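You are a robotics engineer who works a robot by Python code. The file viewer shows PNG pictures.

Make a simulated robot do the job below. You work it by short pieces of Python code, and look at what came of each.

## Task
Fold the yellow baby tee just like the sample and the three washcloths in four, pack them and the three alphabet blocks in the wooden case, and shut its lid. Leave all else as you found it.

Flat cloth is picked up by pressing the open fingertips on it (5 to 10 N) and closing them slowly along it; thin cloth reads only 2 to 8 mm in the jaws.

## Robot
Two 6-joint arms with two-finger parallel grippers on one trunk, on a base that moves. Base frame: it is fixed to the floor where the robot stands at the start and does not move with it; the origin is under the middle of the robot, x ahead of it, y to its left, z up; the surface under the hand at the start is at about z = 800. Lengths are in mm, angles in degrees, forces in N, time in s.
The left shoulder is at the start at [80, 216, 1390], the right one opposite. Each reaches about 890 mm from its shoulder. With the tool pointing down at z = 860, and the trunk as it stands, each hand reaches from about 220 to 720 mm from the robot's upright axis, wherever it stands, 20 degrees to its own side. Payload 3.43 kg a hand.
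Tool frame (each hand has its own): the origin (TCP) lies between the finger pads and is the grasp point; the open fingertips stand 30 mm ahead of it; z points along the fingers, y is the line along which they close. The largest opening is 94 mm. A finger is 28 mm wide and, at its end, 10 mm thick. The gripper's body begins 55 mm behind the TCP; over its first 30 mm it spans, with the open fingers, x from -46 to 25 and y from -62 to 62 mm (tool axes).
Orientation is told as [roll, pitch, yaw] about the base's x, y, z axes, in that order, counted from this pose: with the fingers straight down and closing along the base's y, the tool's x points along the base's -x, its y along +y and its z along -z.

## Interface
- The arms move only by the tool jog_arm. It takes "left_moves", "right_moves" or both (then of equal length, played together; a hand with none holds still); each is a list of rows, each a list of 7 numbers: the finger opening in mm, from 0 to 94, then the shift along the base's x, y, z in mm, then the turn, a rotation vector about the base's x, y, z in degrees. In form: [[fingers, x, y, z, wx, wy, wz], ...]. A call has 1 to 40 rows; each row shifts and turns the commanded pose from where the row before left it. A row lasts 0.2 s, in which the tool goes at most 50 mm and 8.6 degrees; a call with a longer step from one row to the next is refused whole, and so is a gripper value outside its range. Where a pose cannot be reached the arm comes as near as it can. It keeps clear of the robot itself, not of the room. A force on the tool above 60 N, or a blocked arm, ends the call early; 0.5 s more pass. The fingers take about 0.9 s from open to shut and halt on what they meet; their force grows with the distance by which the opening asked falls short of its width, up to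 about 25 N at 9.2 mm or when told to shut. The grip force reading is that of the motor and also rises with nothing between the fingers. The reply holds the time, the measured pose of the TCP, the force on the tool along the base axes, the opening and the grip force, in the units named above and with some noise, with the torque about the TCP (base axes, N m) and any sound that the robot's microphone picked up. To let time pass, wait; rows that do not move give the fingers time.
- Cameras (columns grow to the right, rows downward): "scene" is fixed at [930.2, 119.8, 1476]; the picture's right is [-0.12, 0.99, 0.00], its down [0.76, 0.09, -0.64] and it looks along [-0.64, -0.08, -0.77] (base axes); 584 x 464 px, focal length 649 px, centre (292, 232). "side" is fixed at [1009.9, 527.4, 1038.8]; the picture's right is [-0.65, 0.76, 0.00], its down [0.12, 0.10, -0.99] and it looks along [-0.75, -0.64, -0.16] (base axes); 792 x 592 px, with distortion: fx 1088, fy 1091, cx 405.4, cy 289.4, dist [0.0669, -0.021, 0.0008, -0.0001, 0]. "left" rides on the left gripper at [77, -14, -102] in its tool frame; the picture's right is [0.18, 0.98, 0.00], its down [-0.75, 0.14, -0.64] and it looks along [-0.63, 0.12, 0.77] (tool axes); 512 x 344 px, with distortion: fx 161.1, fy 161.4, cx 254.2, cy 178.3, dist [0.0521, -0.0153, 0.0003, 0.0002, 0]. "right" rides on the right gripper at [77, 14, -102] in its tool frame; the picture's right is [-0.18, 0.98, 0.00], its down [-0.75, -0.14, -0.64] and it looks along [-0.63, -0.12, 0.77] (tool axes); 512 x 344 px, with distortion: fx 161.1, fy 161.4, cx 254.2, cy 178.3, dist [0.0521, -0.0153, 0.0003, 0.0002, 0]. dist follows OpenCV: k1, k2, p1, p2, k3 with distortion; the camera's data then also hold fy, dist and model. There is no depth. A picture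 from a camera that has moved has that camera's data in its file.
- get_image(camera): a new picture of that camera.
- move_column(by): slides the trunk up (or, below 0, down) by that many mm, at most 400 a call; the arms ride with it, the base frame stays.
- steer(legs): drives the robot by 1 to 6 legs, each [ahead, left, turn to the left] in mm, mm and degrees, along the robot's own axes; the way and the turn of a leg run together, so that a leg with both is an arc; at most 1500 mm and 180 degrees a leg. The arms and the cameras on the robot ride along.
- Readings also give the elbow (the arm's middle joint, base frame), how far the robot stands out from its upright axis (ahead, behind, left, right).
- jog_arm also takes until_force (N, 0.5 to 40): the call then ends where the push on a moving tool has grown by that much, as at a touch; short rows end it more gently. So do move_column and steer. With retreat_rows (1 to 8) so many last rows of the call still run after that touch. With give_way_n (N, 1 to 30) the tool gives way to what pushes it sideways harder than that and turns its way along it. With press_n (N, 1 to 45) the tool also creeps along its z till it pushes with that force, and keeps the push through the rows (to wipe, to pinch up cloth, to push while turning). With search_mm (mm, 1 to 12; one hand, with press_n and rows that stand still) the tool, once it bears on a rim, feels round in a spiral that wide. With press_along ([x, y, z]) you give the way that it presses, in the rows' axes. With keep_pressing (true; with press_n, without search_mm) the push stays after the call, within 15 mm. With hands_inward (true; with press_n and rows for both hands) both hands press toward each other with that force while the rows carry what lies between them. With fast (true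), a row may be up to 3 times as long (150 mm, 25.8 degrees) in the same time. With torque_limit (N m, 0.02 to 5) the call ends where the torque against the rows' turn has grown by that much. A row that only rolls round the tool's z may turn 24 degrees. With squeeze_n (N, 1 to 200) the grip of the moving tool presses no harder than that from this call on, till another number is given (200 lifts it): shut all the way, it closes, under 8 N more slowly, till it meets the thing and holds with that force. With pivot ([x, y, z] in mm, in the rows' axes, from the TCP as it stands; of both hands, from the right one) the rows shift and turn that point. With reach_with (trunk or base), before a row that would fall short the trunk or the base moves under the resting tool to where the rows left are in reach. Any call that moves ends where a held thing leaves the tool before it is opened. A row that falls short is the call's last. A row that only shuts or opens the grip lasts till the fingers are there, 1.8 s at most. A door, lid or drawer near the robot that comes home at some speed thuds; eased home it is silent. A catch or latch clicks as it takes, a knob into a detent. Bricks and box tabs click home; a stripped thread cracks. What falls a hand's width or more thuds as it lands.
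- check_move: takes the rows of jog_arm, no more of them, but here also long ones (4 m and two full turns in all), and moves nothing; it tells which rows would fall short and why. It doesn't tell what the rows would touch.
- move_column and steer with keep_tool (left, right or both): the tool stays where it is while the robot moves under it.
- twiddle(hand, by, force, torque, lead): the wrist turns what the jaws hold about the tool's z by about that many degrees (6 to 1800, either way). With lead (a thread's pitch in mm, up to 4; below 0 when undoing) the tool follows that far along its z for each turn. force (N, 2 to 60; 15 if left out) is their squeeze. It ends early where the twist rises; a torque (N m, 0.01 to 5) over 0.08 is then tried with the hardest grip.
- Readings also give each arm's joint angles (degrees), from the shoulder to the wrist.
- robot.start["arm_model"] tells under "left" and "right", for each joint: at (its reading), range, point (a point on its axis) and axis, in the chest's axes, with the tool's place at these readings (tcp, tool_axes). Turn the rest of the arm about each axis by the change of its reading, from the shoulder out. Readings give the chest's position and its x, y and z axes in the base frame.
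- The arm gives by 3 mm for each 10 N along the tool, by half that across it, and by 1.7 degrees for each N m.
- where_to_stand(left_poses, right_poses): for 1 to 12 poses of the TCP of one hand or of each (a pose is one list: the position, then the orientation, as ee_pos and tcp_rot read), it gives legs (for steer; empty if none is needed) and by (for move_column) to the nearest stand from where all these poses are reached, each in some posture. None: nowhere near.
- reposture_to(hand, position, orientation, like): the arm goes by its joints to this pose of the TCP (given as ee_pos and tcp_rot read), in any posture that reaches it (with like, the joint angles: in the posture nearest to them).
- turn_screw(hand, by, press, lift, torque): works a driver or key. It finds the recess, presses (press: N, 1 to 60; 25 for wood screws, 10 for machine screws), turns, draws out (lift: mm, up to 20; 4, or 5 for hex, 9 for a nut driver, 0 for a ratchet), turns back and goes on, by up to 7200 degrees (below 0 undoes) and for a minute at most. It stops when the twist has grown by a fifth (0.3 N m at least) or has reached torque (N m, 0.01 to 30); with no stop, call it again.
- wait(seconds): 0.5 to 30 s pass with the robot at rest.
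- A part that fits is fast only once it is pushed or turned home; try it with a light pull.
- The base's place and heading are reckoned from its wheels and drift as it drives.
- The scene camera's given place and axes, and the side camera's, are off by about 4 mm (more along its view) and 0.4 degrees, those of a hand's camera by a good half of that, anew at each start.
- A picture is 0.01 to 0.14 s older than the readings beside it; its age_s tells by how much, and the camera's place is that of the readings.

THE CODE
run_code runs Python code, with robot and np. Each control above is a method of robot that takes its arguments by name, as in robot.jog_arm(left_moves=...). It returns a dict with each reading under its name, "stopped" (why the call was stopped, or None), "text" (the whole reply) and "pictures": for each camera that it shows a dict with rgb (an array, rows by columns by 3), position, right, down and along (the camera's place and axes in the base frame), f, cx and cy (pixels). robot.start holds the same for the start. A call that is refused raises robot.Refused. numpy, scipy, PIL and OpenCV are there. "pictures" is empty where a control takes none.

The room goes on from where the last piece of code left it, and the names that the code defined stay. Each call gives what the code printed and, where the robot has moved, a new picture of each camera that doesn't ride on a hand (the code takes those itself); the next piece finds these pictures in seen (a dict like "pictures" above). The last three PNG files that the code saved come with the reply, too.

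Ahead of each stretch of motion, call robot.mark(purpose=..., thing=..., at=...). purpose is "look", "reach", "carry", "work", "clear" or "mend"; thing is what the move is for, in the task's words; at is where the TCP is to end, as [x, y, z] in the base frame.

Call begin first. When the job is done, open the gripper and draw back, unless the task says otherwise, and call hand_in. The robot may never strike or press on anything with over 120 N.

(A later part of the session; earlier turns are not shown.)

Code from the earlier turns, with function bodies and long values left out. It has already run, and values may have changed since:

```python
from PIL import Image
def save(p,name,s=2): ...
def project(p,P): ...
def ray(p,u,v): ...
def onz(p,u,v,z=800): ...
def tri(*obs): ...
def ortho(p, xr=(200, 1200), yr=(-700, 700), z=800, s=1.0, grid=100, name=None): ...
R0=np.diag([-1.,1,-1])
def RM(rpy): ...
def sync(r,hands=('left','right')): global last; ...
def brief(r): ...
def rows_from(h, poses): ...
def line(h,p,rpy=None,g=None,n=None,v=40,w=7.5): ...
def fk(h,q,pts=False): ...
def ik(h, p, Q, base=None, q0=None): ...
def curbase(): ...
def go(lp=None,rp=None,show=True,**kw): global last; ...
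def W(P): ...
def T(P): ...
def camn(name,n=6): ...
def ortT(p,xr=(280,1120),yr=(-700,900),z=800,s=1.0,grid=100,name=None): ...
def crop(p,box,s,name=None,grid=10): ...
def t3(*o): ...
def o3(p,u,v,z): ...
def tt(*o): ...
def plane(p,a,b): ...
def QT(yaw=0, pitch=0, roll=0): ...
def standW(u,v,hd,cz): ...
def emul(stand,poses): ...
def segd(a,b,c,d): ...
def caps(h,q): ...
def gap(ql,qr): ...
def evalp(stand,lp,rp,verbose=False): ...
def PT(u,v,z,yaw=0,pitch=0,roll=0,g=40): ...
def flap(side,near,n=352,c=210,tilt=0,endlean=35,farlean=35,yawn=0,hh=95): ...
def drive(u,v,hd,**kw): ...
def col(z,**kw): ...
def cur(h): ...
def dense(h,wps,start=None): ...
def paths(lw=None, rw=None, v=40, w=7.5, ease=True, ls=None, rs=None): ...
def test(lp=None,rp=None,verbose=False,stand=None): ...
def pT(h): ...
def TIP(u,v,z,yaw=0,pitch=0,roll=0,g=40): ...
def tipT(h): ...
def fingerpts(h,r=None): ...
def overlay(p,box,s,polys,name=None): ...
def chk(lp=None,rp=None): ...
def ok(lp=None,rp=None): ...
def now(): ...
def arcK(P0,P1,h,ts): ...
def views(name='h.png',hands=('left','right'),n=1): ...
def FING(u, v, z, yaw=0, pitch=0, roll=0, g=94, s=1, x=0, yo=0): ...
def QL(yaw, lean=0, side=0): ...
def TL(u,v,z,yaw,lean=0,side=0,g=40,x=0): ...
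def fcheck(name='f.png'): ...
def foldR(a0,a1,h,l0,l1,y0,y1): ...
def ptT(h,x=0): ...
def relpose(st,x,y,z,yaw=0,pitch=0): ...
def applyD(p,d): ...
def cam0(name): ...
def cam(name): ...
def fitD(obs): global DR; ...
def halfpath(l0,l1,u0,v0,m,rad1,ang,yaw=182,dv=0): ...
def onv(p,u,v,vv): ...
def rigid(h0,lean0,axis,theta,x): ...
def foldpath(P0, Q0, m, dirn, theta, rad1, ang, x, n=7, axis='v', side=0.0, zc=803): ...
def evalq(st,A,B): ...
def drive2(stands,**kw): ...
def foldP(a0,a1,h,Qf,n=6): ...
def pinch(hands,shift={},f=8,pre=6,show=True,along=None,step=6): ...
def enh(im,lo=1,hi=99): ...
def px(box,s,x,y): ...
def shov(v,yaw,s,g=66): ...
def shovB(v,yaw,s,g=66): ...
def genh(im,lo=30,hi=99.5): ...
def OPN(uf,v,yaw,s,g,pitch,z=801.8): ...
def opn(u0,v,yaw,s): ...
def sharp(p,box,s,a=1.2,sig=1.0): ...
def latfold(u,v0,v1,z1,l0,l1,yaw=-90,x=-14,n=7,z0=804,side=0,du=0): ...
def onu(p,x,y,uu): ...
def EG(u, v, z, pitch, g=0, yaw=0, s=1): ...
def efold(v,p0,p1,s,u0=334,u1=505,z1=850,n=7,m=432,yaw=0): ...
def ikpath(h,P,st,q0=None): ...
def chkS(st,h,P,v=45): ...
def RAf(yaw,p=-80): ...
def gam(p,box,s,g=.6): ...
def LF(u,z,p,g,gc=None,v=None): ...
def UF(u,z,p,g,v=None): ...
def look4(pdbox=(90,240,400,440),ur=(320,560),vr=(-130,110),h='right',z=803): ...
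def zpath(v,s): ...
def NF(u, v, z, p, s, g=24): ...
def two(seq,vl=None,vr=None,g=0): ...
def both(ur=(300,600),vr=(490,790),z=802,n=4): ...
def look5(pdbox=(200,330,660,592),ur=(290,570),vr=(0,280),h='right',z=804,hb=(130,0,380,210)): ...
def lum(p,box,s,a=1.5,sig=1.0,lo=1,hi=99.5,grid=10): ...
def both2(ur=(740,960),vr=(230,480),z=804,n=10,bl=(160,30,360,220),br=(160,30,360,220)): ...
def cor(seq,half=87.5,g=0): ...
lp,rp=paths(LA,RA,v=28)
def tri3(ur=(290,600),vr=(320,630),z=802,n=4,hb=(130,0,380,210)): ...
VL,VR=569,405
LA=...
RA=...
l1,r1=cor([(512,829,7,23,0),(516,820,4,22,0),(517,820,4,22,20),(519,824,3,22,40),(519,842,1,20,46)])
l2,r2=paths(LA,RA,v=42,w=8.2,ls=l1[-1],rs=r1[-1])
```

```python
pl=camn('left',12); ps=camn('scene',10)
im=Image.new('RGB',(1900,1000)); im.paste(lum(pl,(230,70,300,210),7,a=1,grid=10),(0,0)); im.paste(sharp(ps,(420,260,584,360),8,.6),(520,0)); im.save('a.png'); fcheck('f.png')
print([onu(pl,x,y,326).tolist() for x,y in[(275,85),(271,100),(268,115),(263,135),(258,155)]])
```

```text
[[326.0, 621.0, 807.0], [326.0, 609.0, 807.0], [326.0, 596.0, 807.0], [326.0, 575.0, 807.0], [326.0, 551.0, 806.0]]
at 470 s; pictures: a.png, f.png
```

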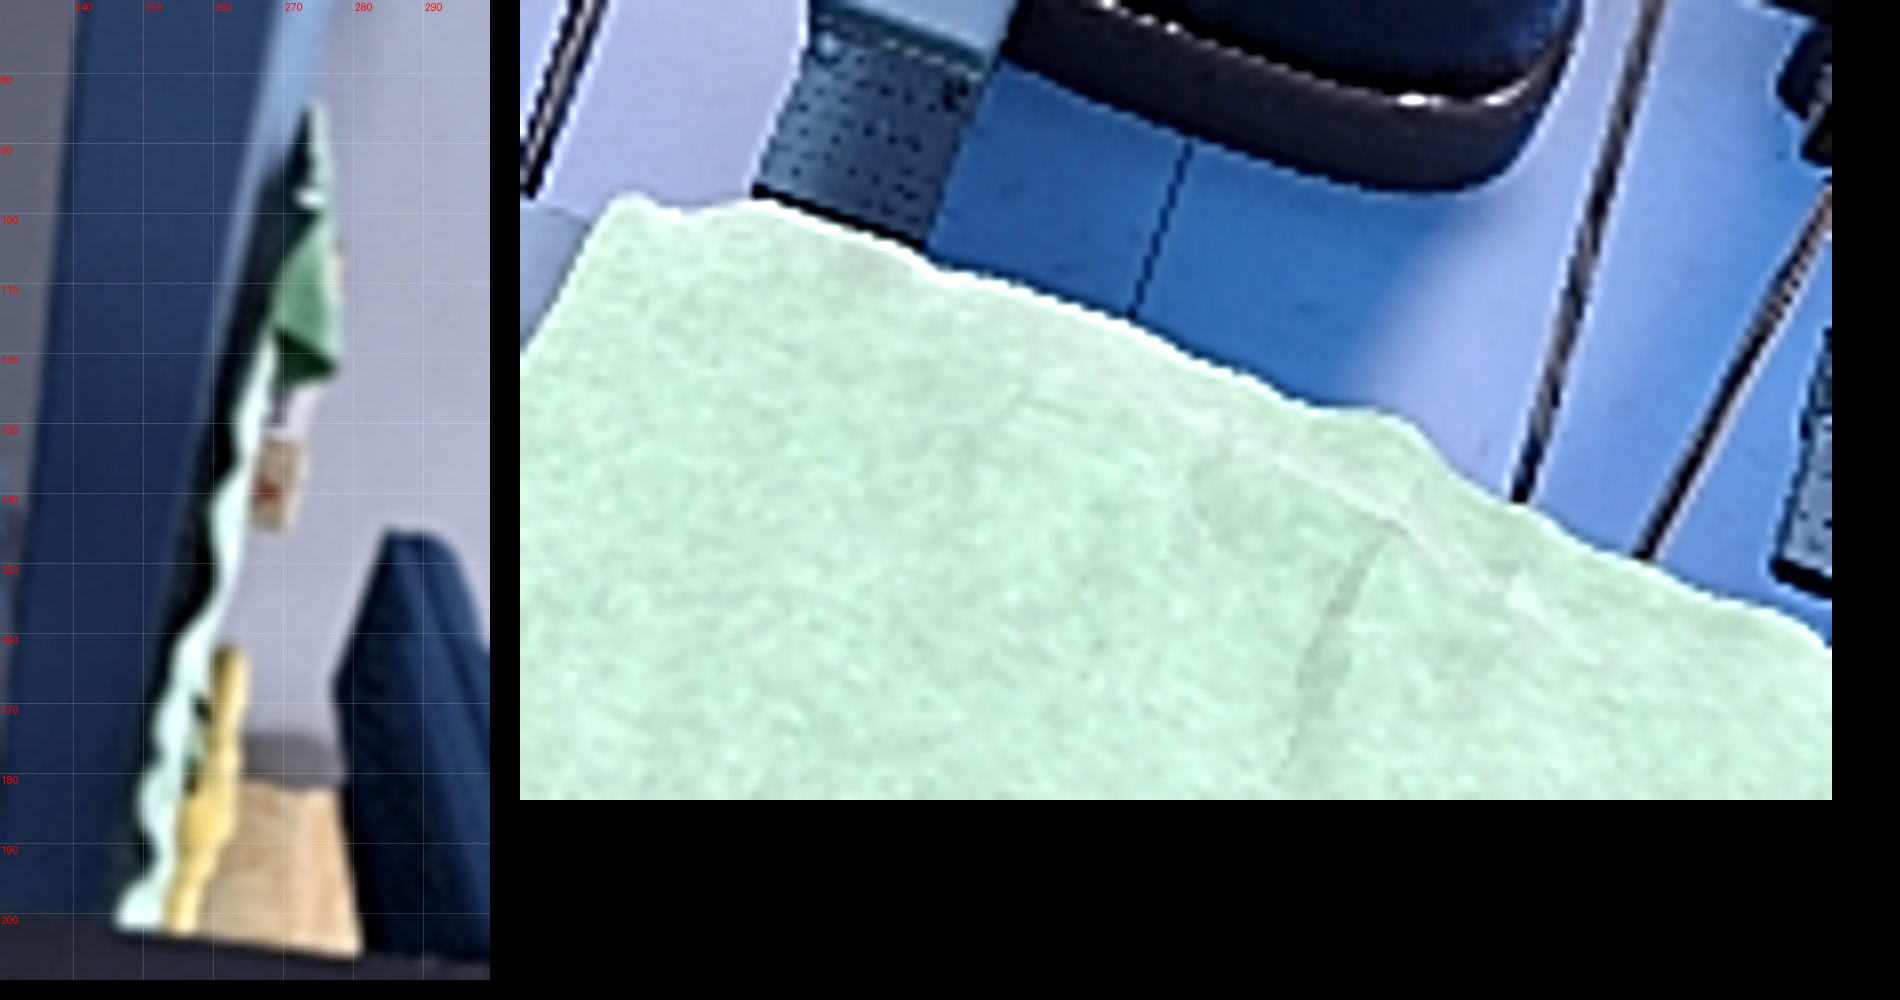

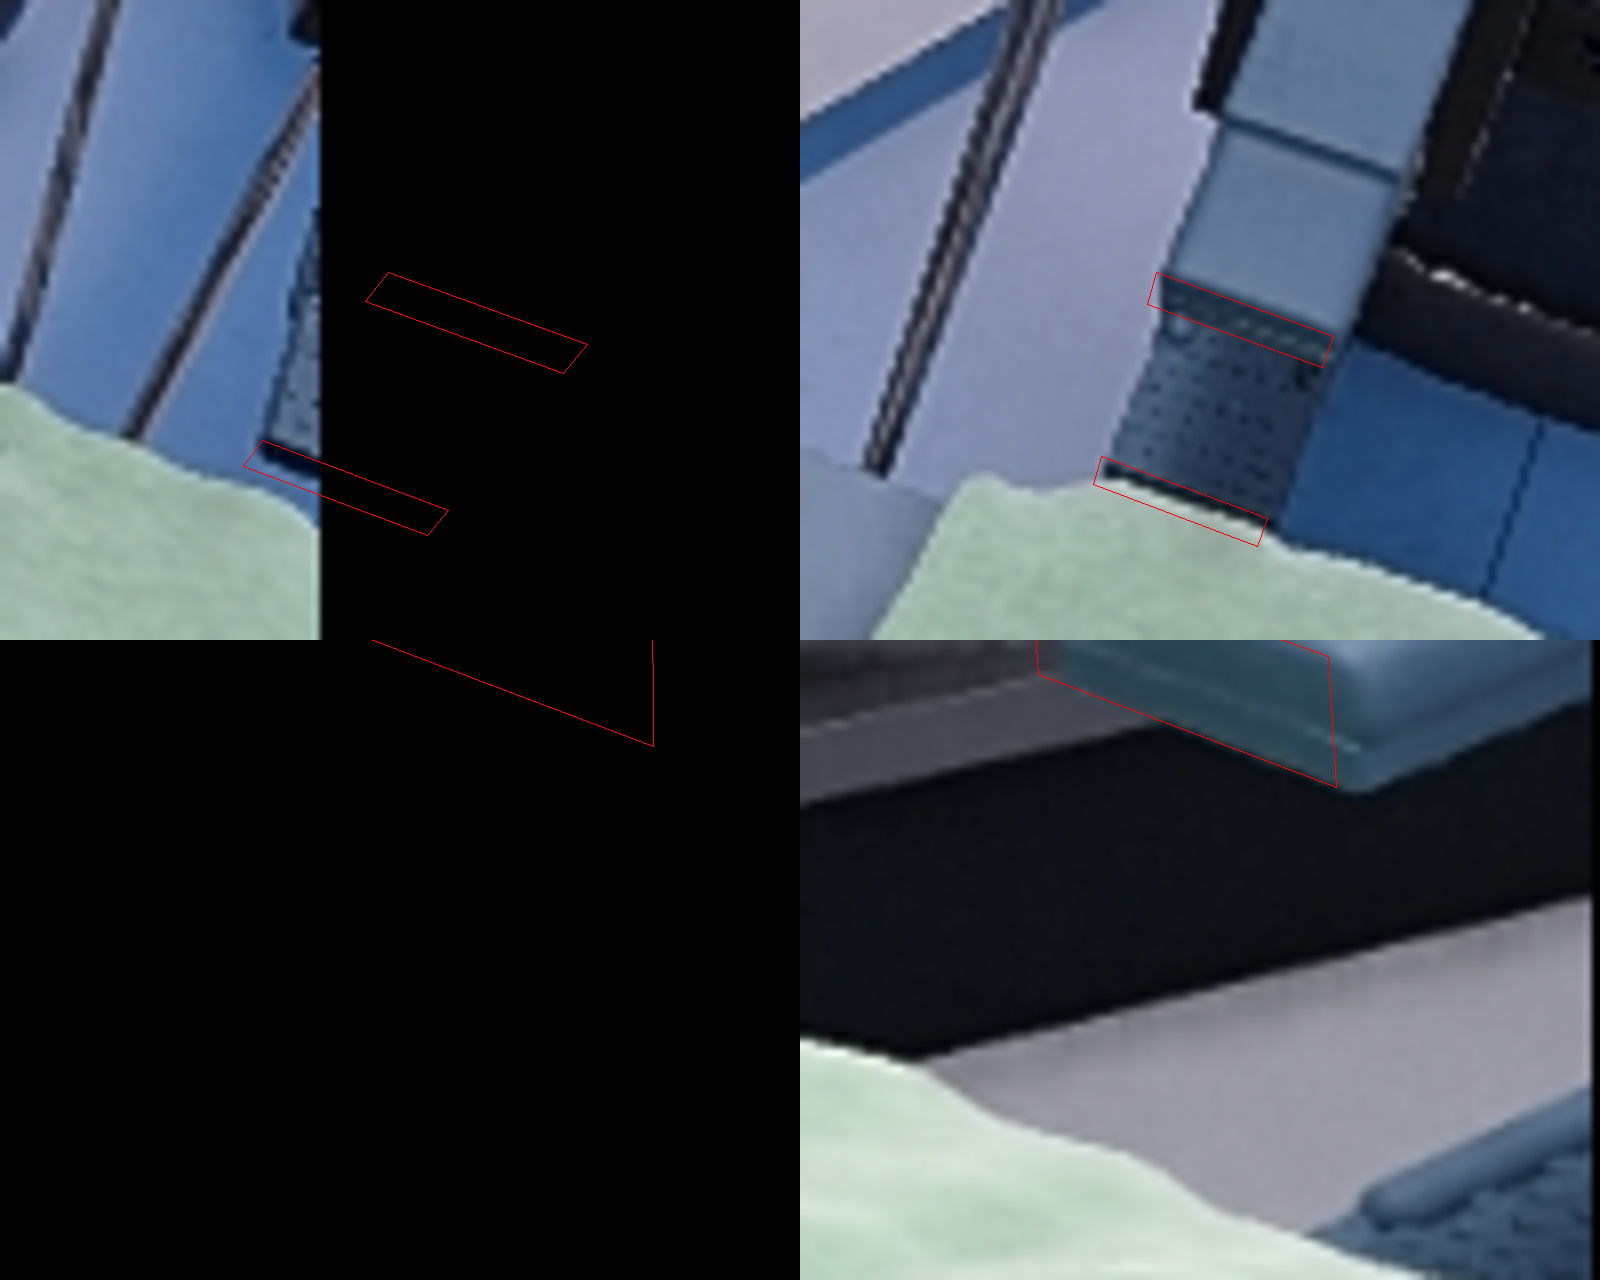

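```python
VL=571
sl=[(308,803,50),(321,803,46),(331,804,36),(334,805,26),(334,806,18),(334,812,18),(334,820,18),(334,821.5,18),(339,821.5,18),(345,821.5,18),(345,821,18)]
sr=[(306,802,50),(318,802,50),(328,802,48),(331,802.5,36),(332,803,22),(332.5,803.5,10),(332.5,803.5,0)]; sr+=[sr[-1]]*(len(sl)-len(sr))
lp=[EG(u,VL,z,-82,g,0,-1) for u,z,g in sl]; rp=[EG(u,VR,z,-82,g,0,1) for u,z,g in sr]
if ok(lp,rp):
    robot.mark(purpose='reach',thing='green washcloth',at=lp[-1][0].tolist())
    go(lp,rp); pl=camn('left',6); pr=camn('right',4); ps=camn('scene',4)
    im=Image.new('RGB',(1900,900)); im.paste(gam(pl,(200,50,320,200),6,.8),(0,0)); im.paste(crop(pr,(180,0,330,220),4,grid=0),(720,0)); im.paste(ortT(ps,(290,600),(320,630),z=802,s=1.85,grid=20),(1320,0)); im.save('a.png')
```

```text
rows 11 ik err 0.0 gap 70 []
t 472.6 stopped None base [54.6, 482.0, -19.3] chest [53.5, 484.8, 1385.1]
  left [489.3, 432.7, 824.7] [81.9, 0.1, -109.5] F [0.8, -0.2, -1.5] w 18.3 gf 0.1 q [-39.6, -18.2, 0.0, 81.5, -109.1, -41.6, 31.3]
  right [419.3, 279.8, 806.3] [-81.6, -0.1, 70.7] F [-3.6, 5.5, 2.8] w 2.1 gf 25.2 q [-47.7, -15.9, 0.0, 76.0, -105.5, -49.5, 32.5]
at 473 s; pictures: scene, side, a.png
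```

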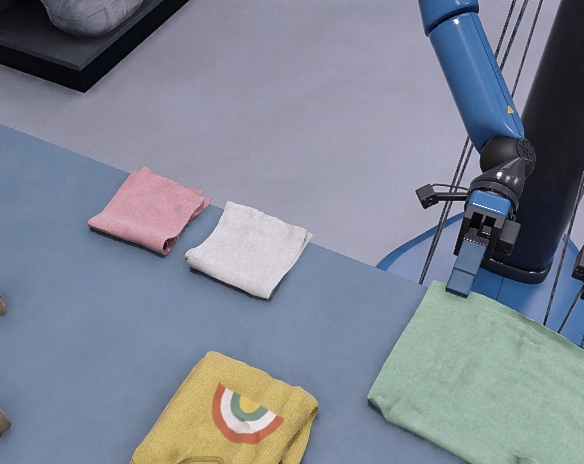

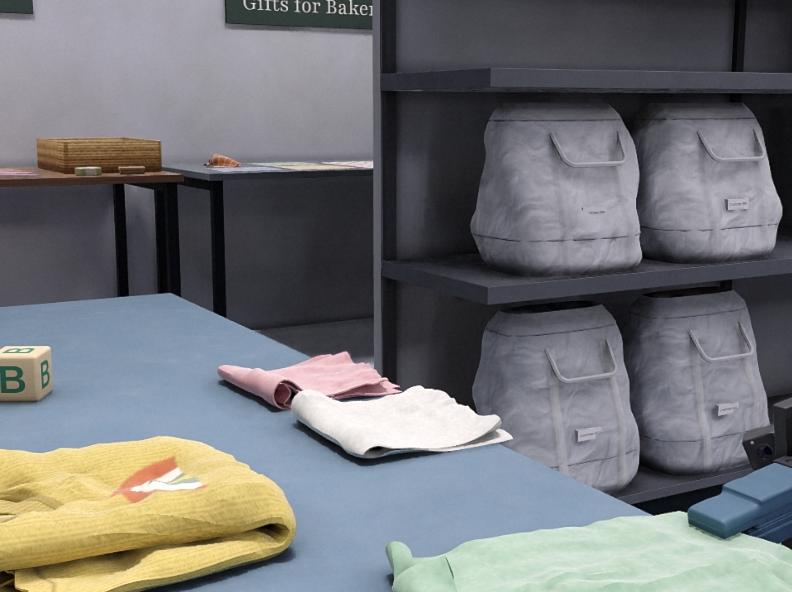

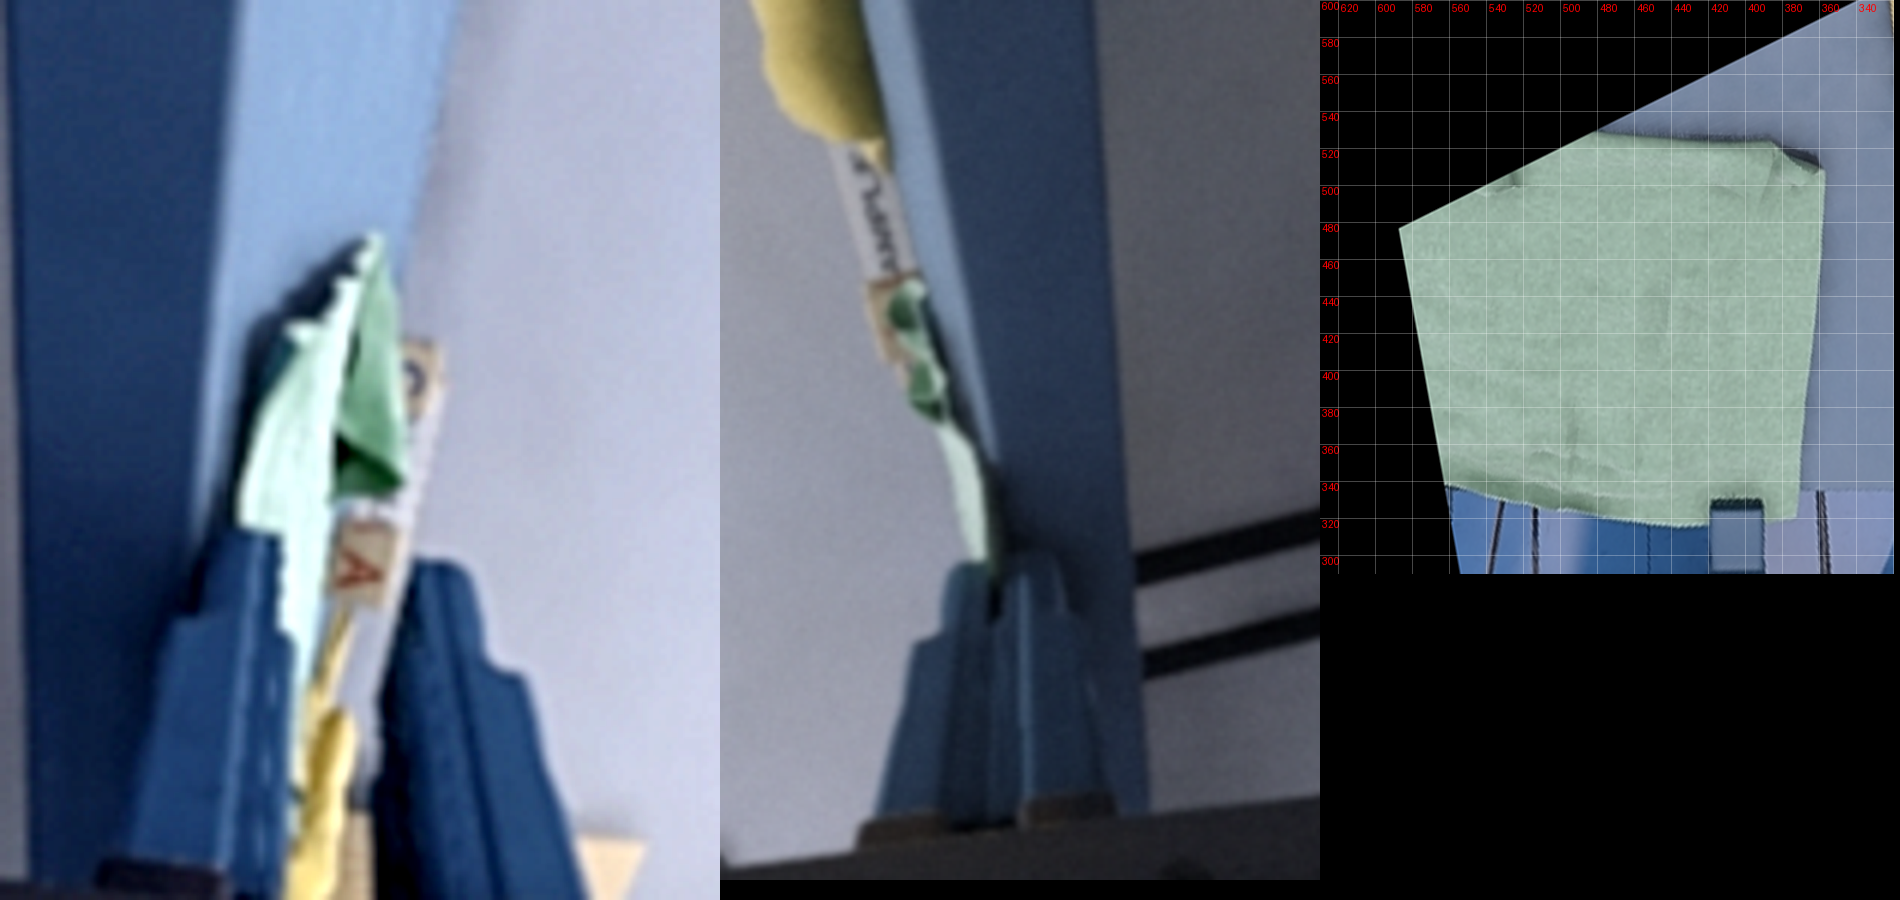

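```python
LA=[EG(322,566,820,-82,30,0,-1),EG(302,552,812,-82,46,0,-1),EG(294,541,803,-82,50,0,-1)]
RA=[EG(324,395,805,-82,0,1,1),EG(316,384,805,-82,0,3,1),EG(309,374,805,-82,0,4,1)]
lp,rp=paths(LA,RA,v=12)
if ok(lp,rp):
    robot.mark(purpose='mend',thing='green washcloth',at=rp[-1][0].tolist())
    go(lp,rp,show=False); pl=camn('left',6); pr=camn('right',4); ps=camn('scene',6)
    im=Image.new('RGB',(1900,1000)); im.paste(gam(pl,(200,50,320,200),6,.8),(0,0)); im.paste(ortT(ps,(280,580),(300,620),z=805,s=3.3,grid=20),(740,0)); im.save('a.png')
```

```text
rows 7 ik err 0.0 gap 73 []
at 475 s; pictures: scene, side, a.png
```

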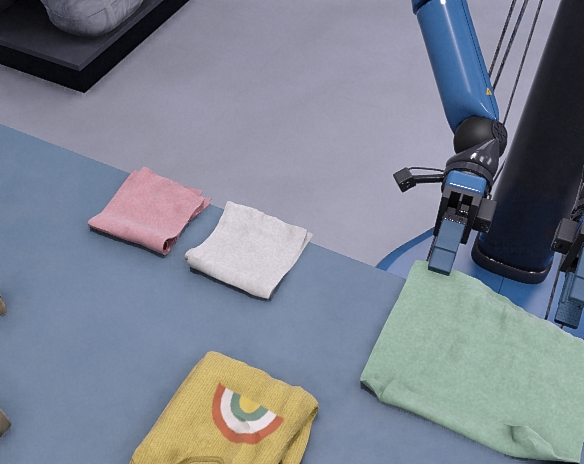

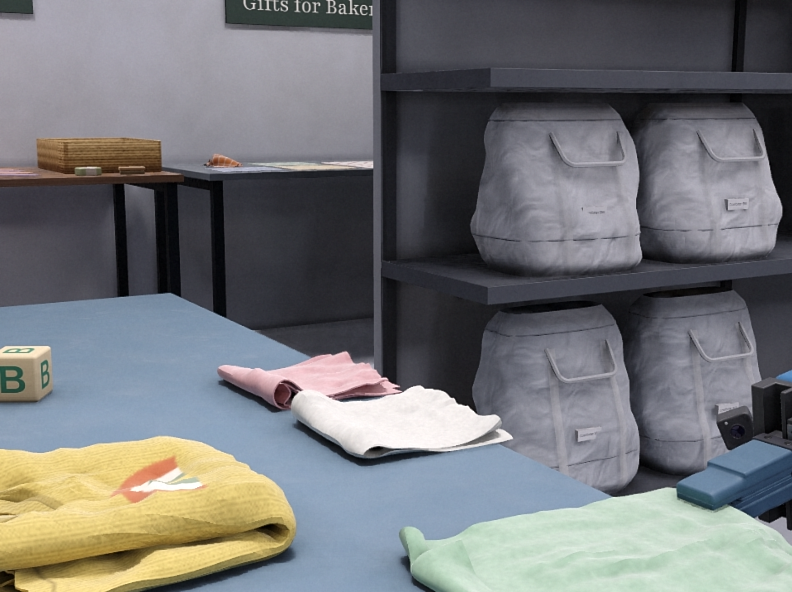

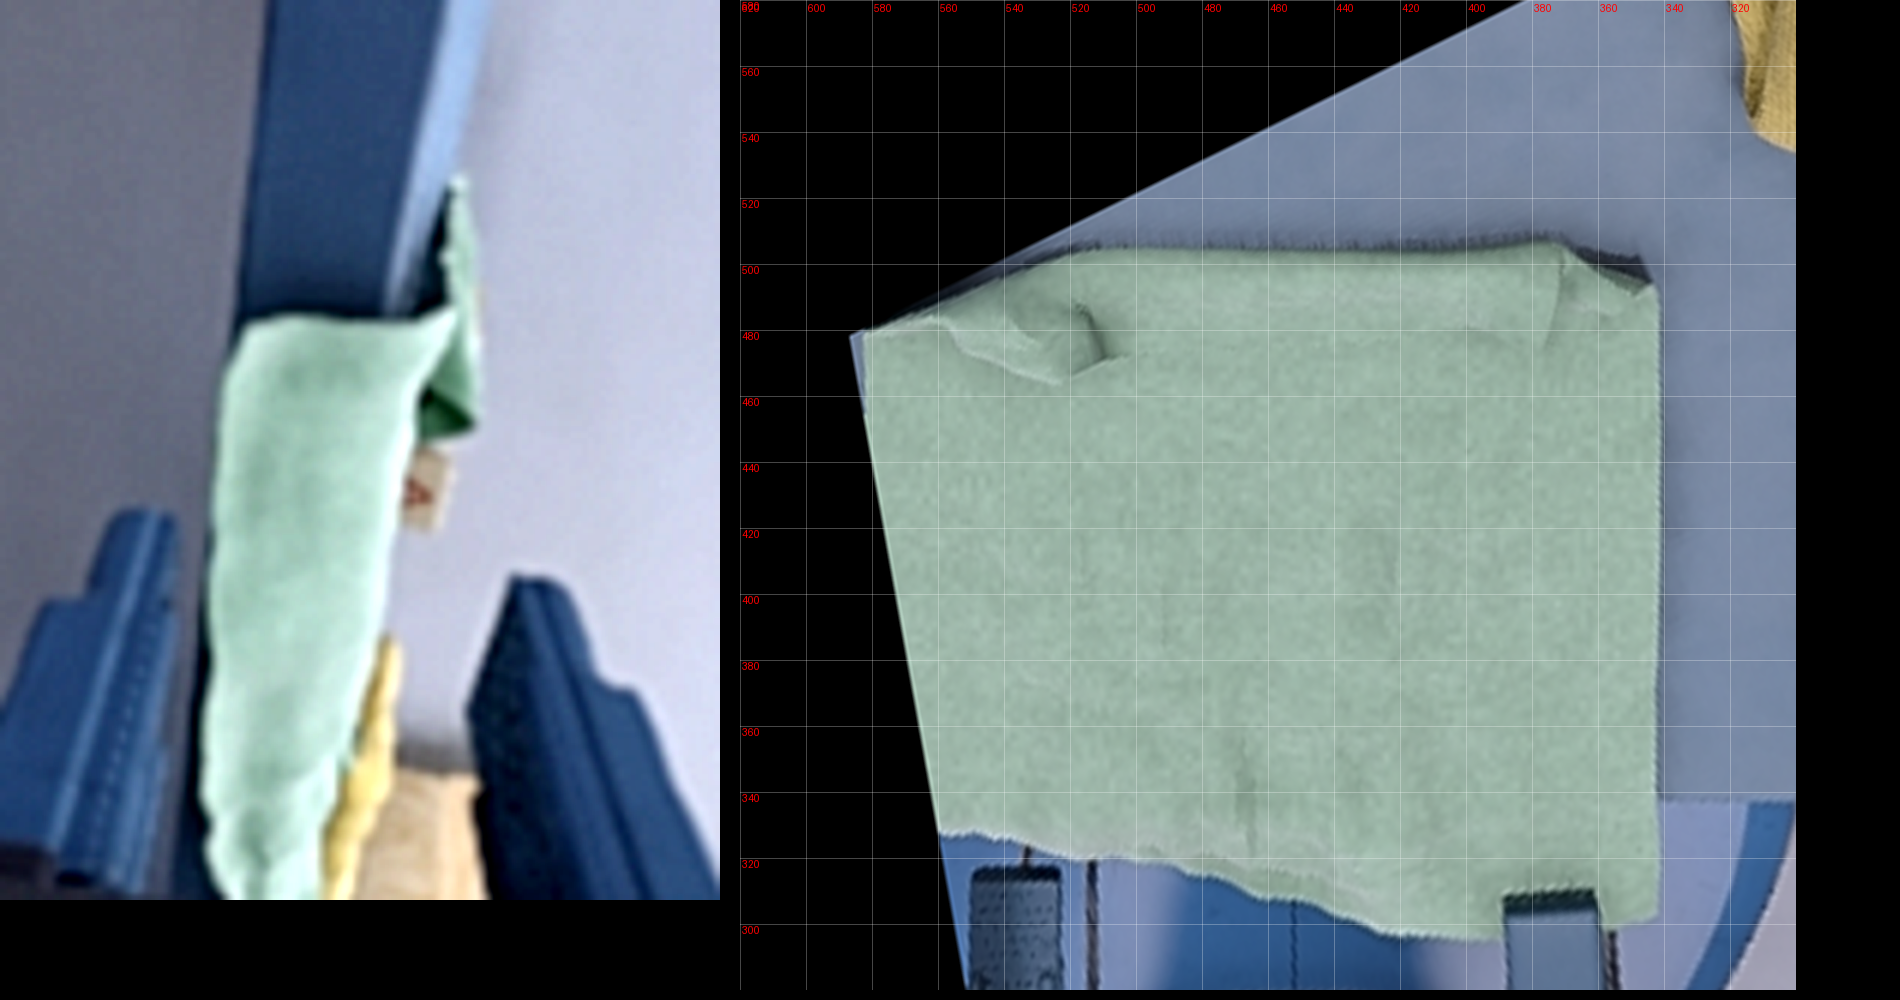

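```python
print([onu(pl,x,y,uu).tolist() for uu in(310,320) for x,y in[(240.5,103.5),(236,125),(234.5,150)]])
VL=545
sl=[(300,802,64),(316,802,68),(330,802,68),(335,802,66),(334,802,52),(334,802,42),(329,803,30),(325,803.5,16),(322,804,4),(321,804,0),(321,804,0)]
lp=[EG(u,VL,z,-82,g,0,-1) for u,z,g in sl]
if ok(lp,None):
    robot.mark(purpose='mend',thing='green washcloth',at=lp[-1][0].tolist())
    go(lp,None); pl=camn('left',6); ps=camn('scene',6)
    im=Image.new('RGB',(1900,1000)); im.paste(gam(pl,(200,50,320,200),6,.8),(0,0)); im.paste(ortT(ps,(280,580),(300,620),z=805,s=3.3,grid=20),(740,0)); im.save('a.png')
```

```text
[[310.0, 575.0, 782.0], [310.0, 556.0, 780.0], [310.0, 529.0, 781.0], [320.0, 572.0, 780.0], [320.0, 552.0, 778.0], [320.0, 523.0, 779.0]]
rows 11 ik err 0.0 gap 82 []
t 477.9 stopped None base [54.6, 482.0, -19.3] chest [54.0, 484.6, 1385.1]
  left [457.7, 415.9, 806.7] [81.7, 0.1, -109.5] F [0.8, 0.3, -1.6] w 2.1 gf 24.9 q [-50.5, -16.3, 0.0, 76.4, -104.1, -51.6, 31.8]
  right [388.6, 256.7, 808.5] [-81.8, -0.2, 74.4] F [-0.3, 4.2, 3.4] w 2.1 gf 24.7 q [-42.1, -22.5, 0.0, 80.8, -114.9, -42.8, 39.0]
at 484 s; pictures: scene, side, a.png
```

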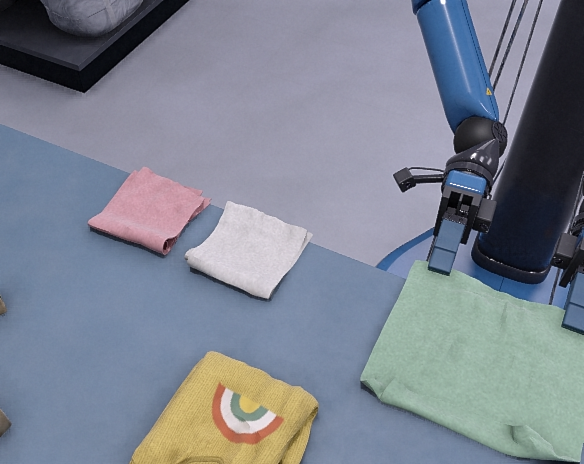

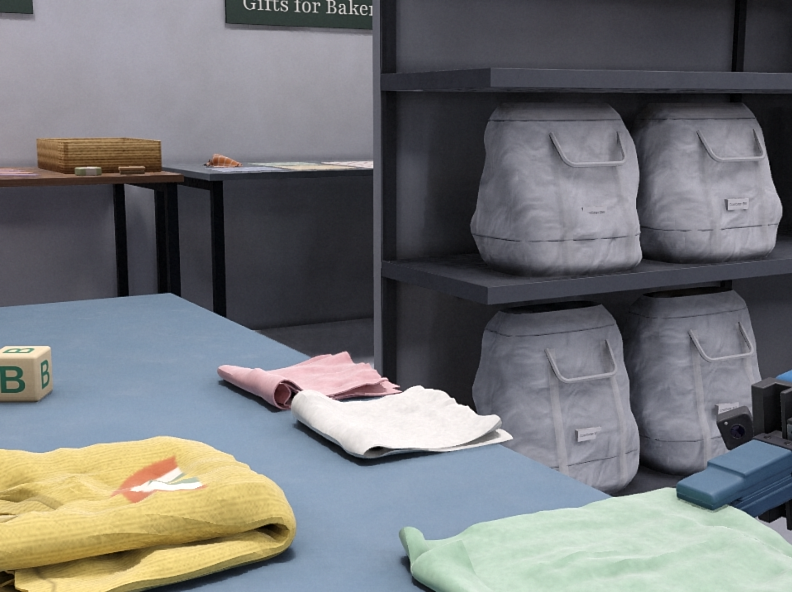

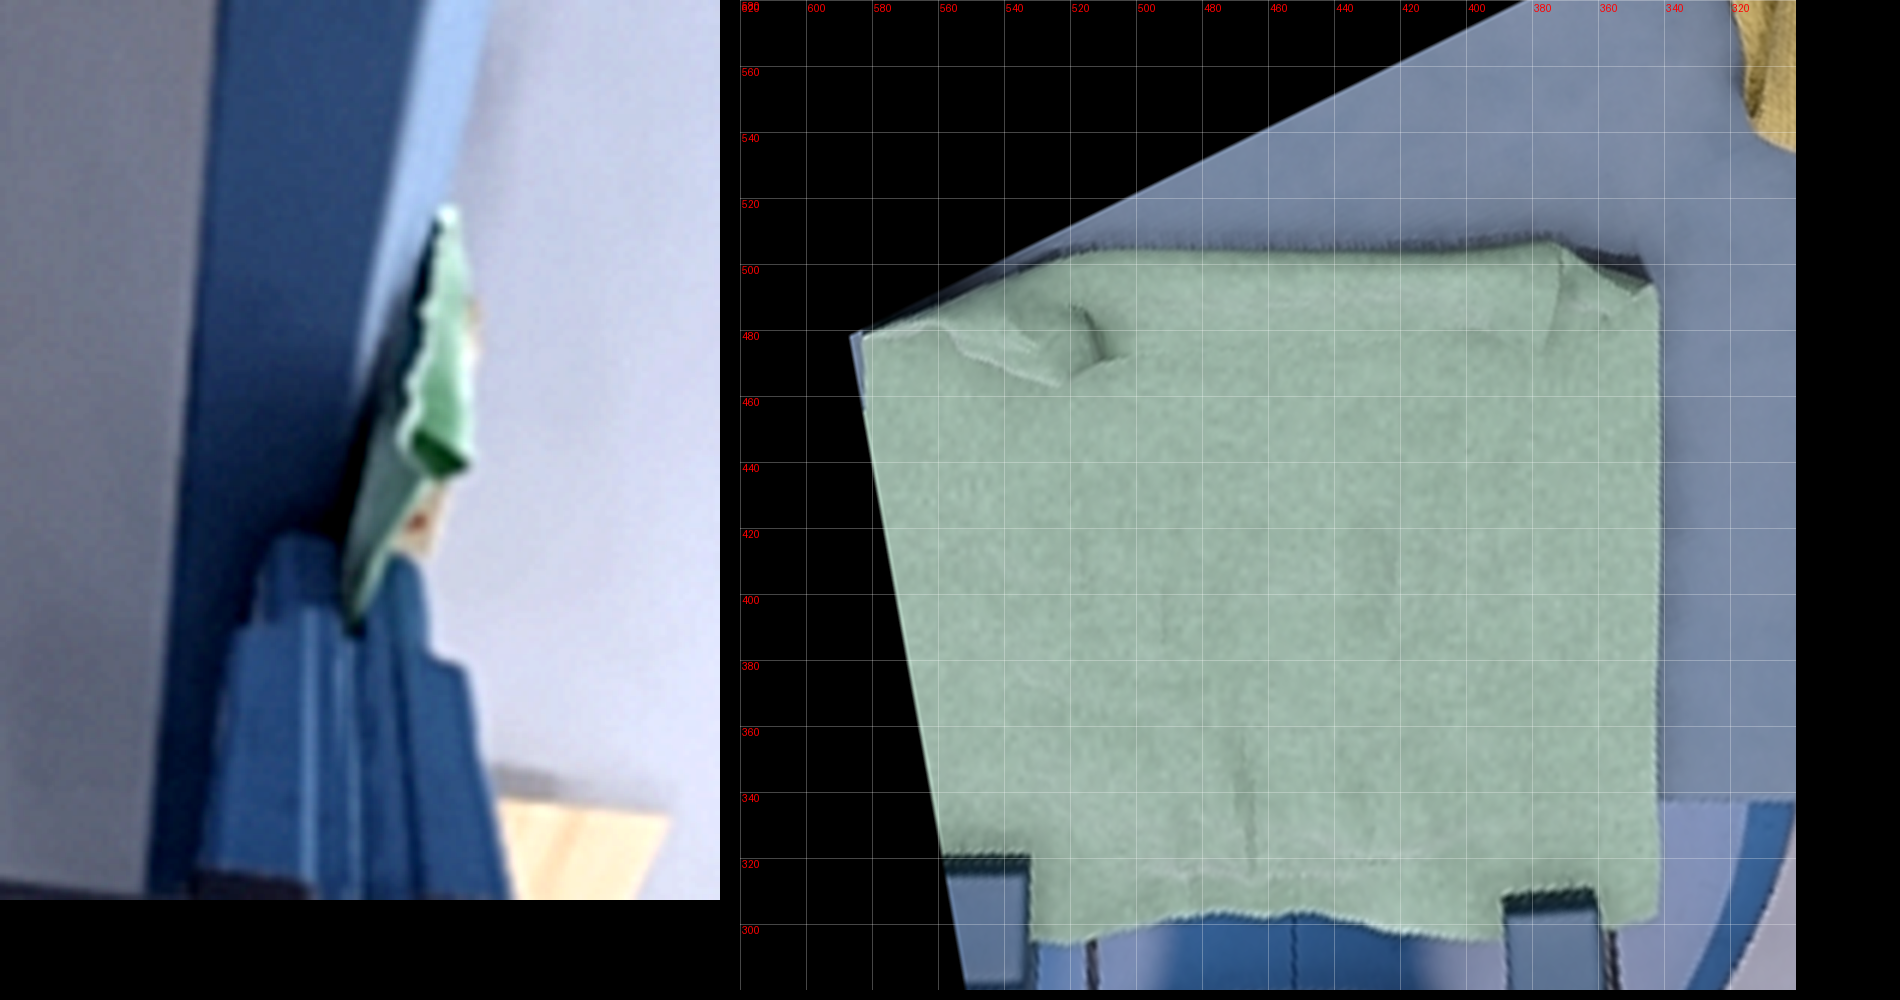

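```python
VL,VR=545,374
def deep(P,d): return (P[0]+d*(P[1].as_matrix()@R0)[:,2],P[1],P[2])
def two2(seq,d=12,g=0):
    A,B=two(seq,g=g); return [deep(a,d) for a in A],B
s1=[(314,832,-74),(322,900,-52),(314,985,-36),(297,1048,-33)]
s2=[(293,975,-25),(298,900,-11),(312,868,-5),(345,852,2),(430,850,6),(500,854,4),(550,862,2)]
LA,RA=two2(s1); lp,rp=paths(LA,RA,v=36)
LB,RB=two2(s2); l2,r2=paths(LB,RB,v=28,ls=LA[-1],rs=RA[-1])
if ok(lp+l2,rp+r2):
    robot.mark(purpose='work',thing='green washcloth',at=rp[-1][0].tolist())
    go(lp,rp); views('h.png',n=3)
```

```text
rows 27 ik err 0.0 gap 75 []
t 489.8 stopped None base [54.6, 482.0, -19.3] chest [54.1, 484.5, 1385.1]
  left [454.0, 417.4, 1062.2] [33.0, -0.1, -109.7] F [-0.6, -0.9, -0.8] w 2.1 gf 25.4 q [-35.1, -3.3, 0.0, 141.7, -19.1, -109.2, -66.4]
  right [390.6, 258.1, 1072.5] [-33.0, 0.1, 70.6] F [-0.7, 0.8, 1.0] w 2.1 gf 24.6 q [-29.4, -5.5, 0.0, 146.6, -16.8, -110.7, -70.6]
at 493 s; pictures: scene, side, h.png
```

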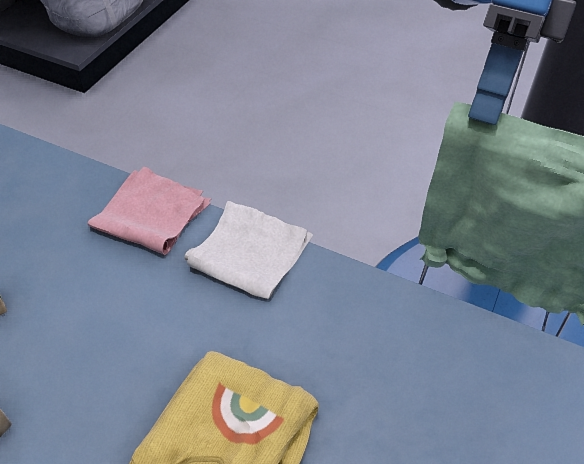

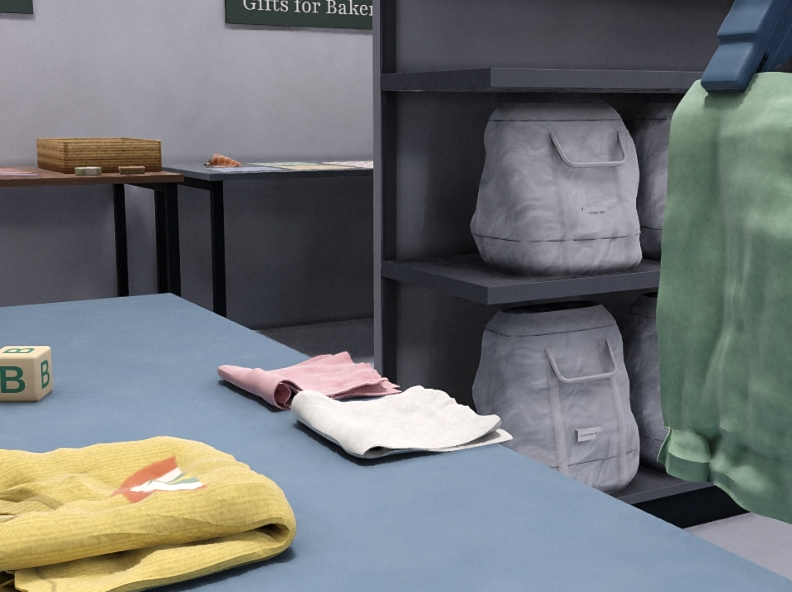

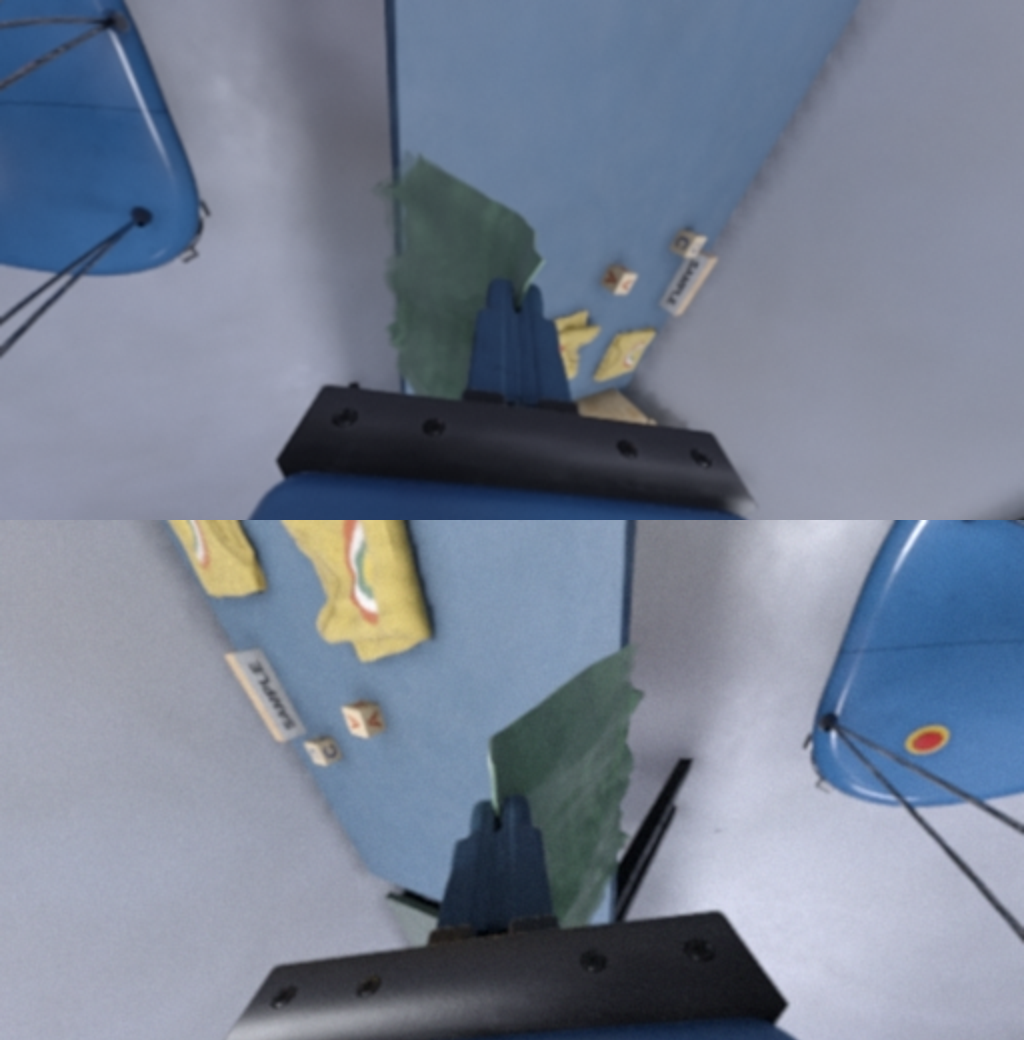

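```python
pd=camn('side',8); ps=camn('scene',8); pl=camn('left',10); pr=camn('right',10)
im=Image.new('RGB',(2000,1400)); im.paste(sharp(pd,(640,390,792,540),6,.8),(0,0)); im.paste(sharp(ps,(410,210,584,340),6,.8),(930,0))
im.paste(lum(pl,(170,60,280,210),3,grid=0),(0,920)); im.paste(lum(pr,(240,50,350,210),3,grid=0),(400,920)); im.save('a.png')
```

```text
at 493 s; pictures: a.png
```

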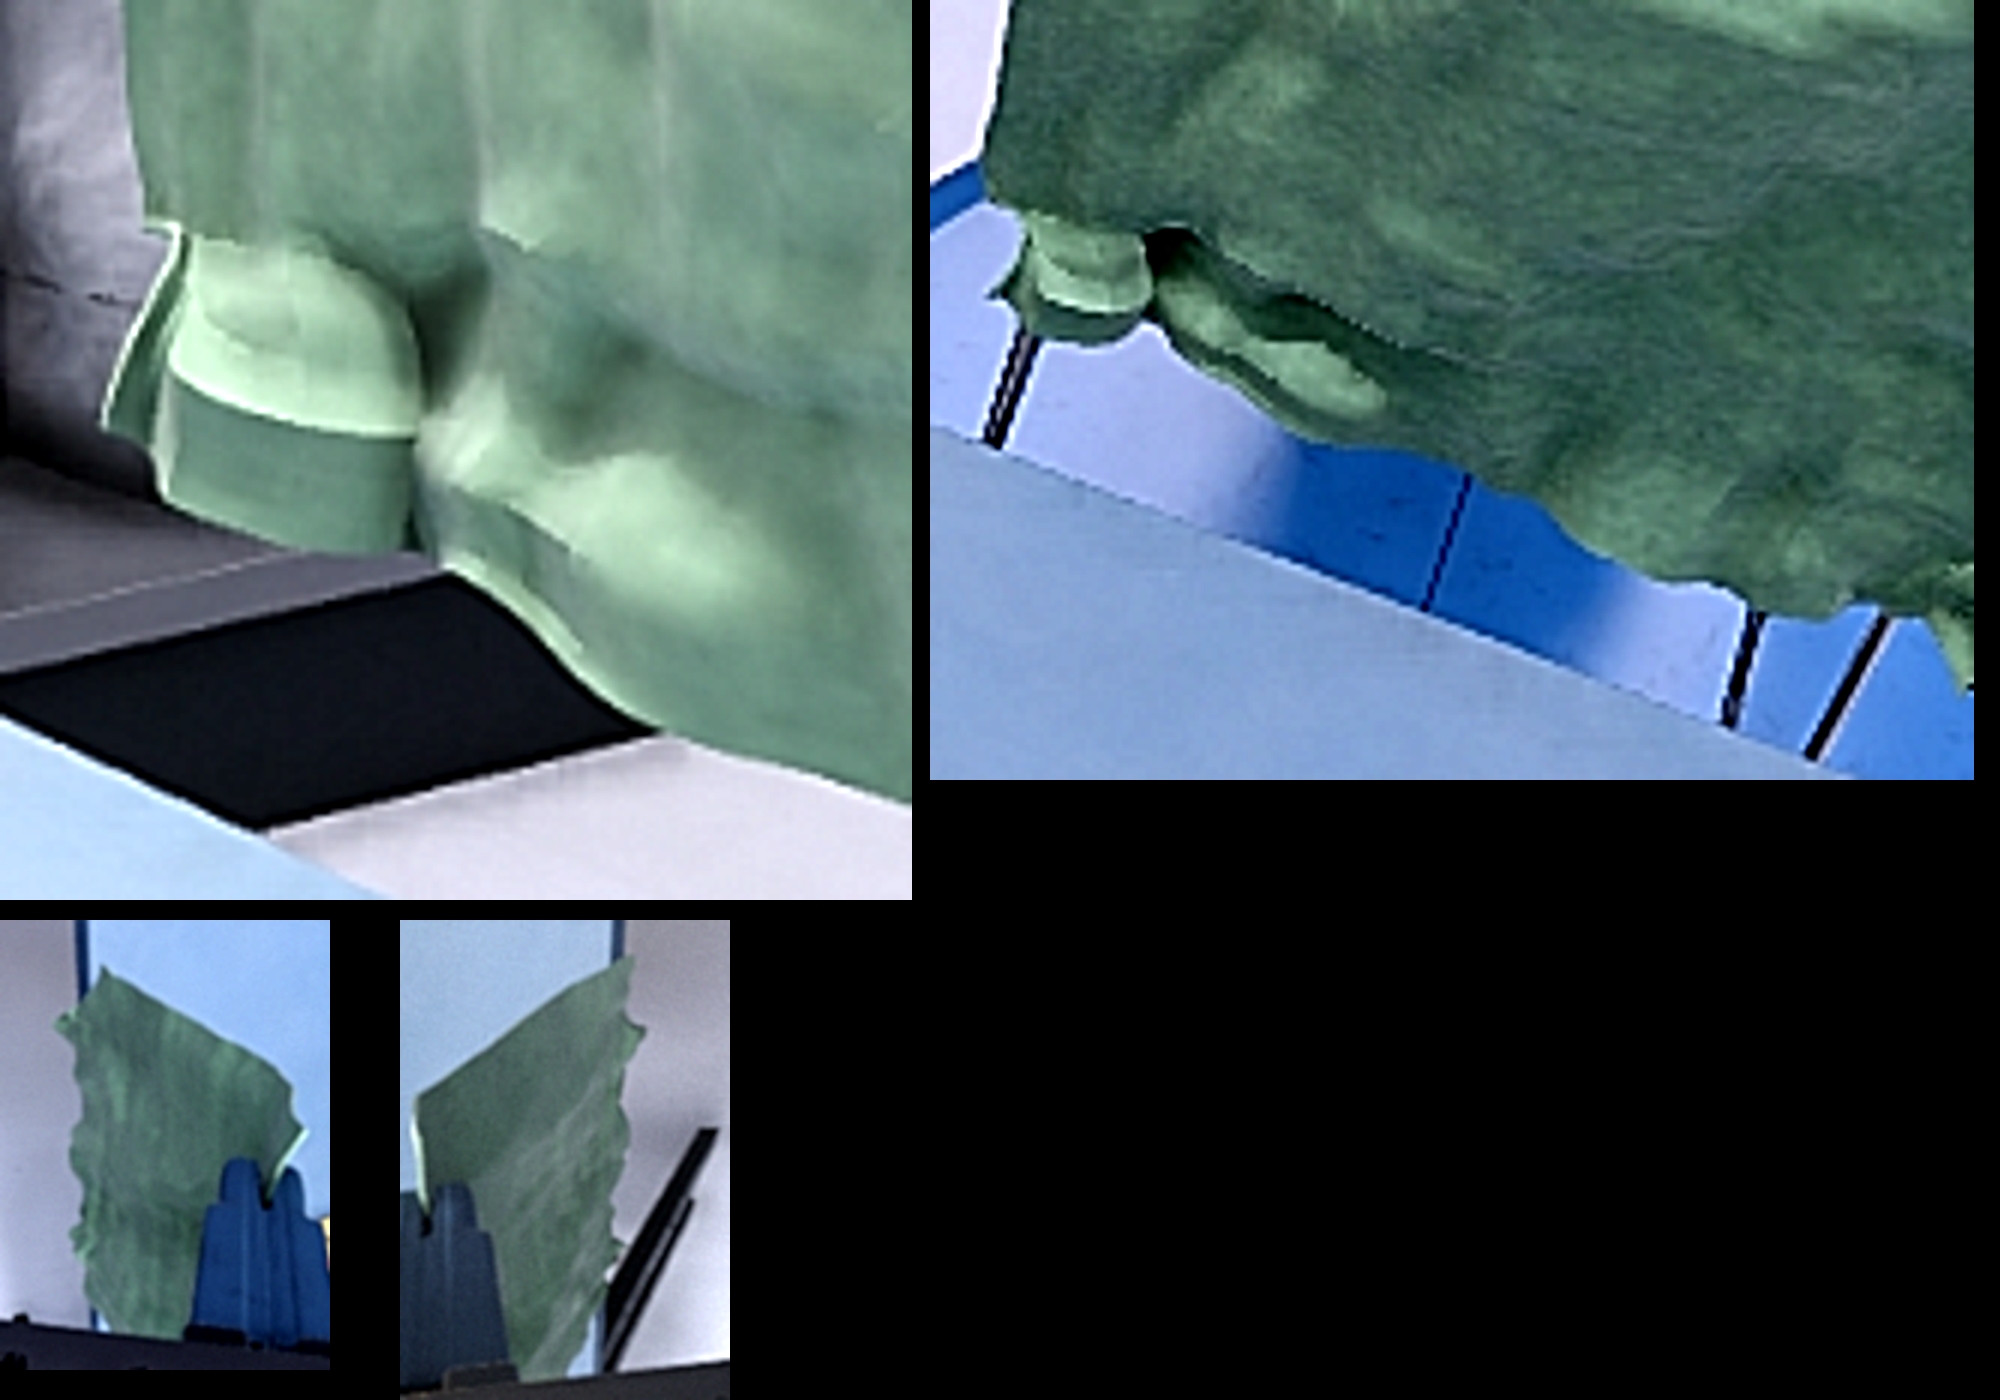

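```python
print(tt((pd,713,483),(ps,448,264)), tt((pd,657,461),(ps,420.5,258.5)))
s2=[(293,975,-25),(298,900,-11),(312,868,-5),(345,852,2),(430,850,6),(500,854,4),(546,862,2)]
LB,RB=two2(s2); l2,r2=paths(LB,RB,v=28)
if ok(l2,r2):
    robot.mark(purpose='work',thing='green washcloth',at=r2[-1][0].tolist())
    go(l2,r2,show=False); pl,pr,ps=tri3((290,600),(305,615))
```

```text
(array([303., 383., 820.]), [0.4, 0.4]) (array([316., 350., 826.]), [0.9, 0.9])
rows 17 ik err 0.0 gap 75 []
at 497 s; pictures: scene, side, a.png
```

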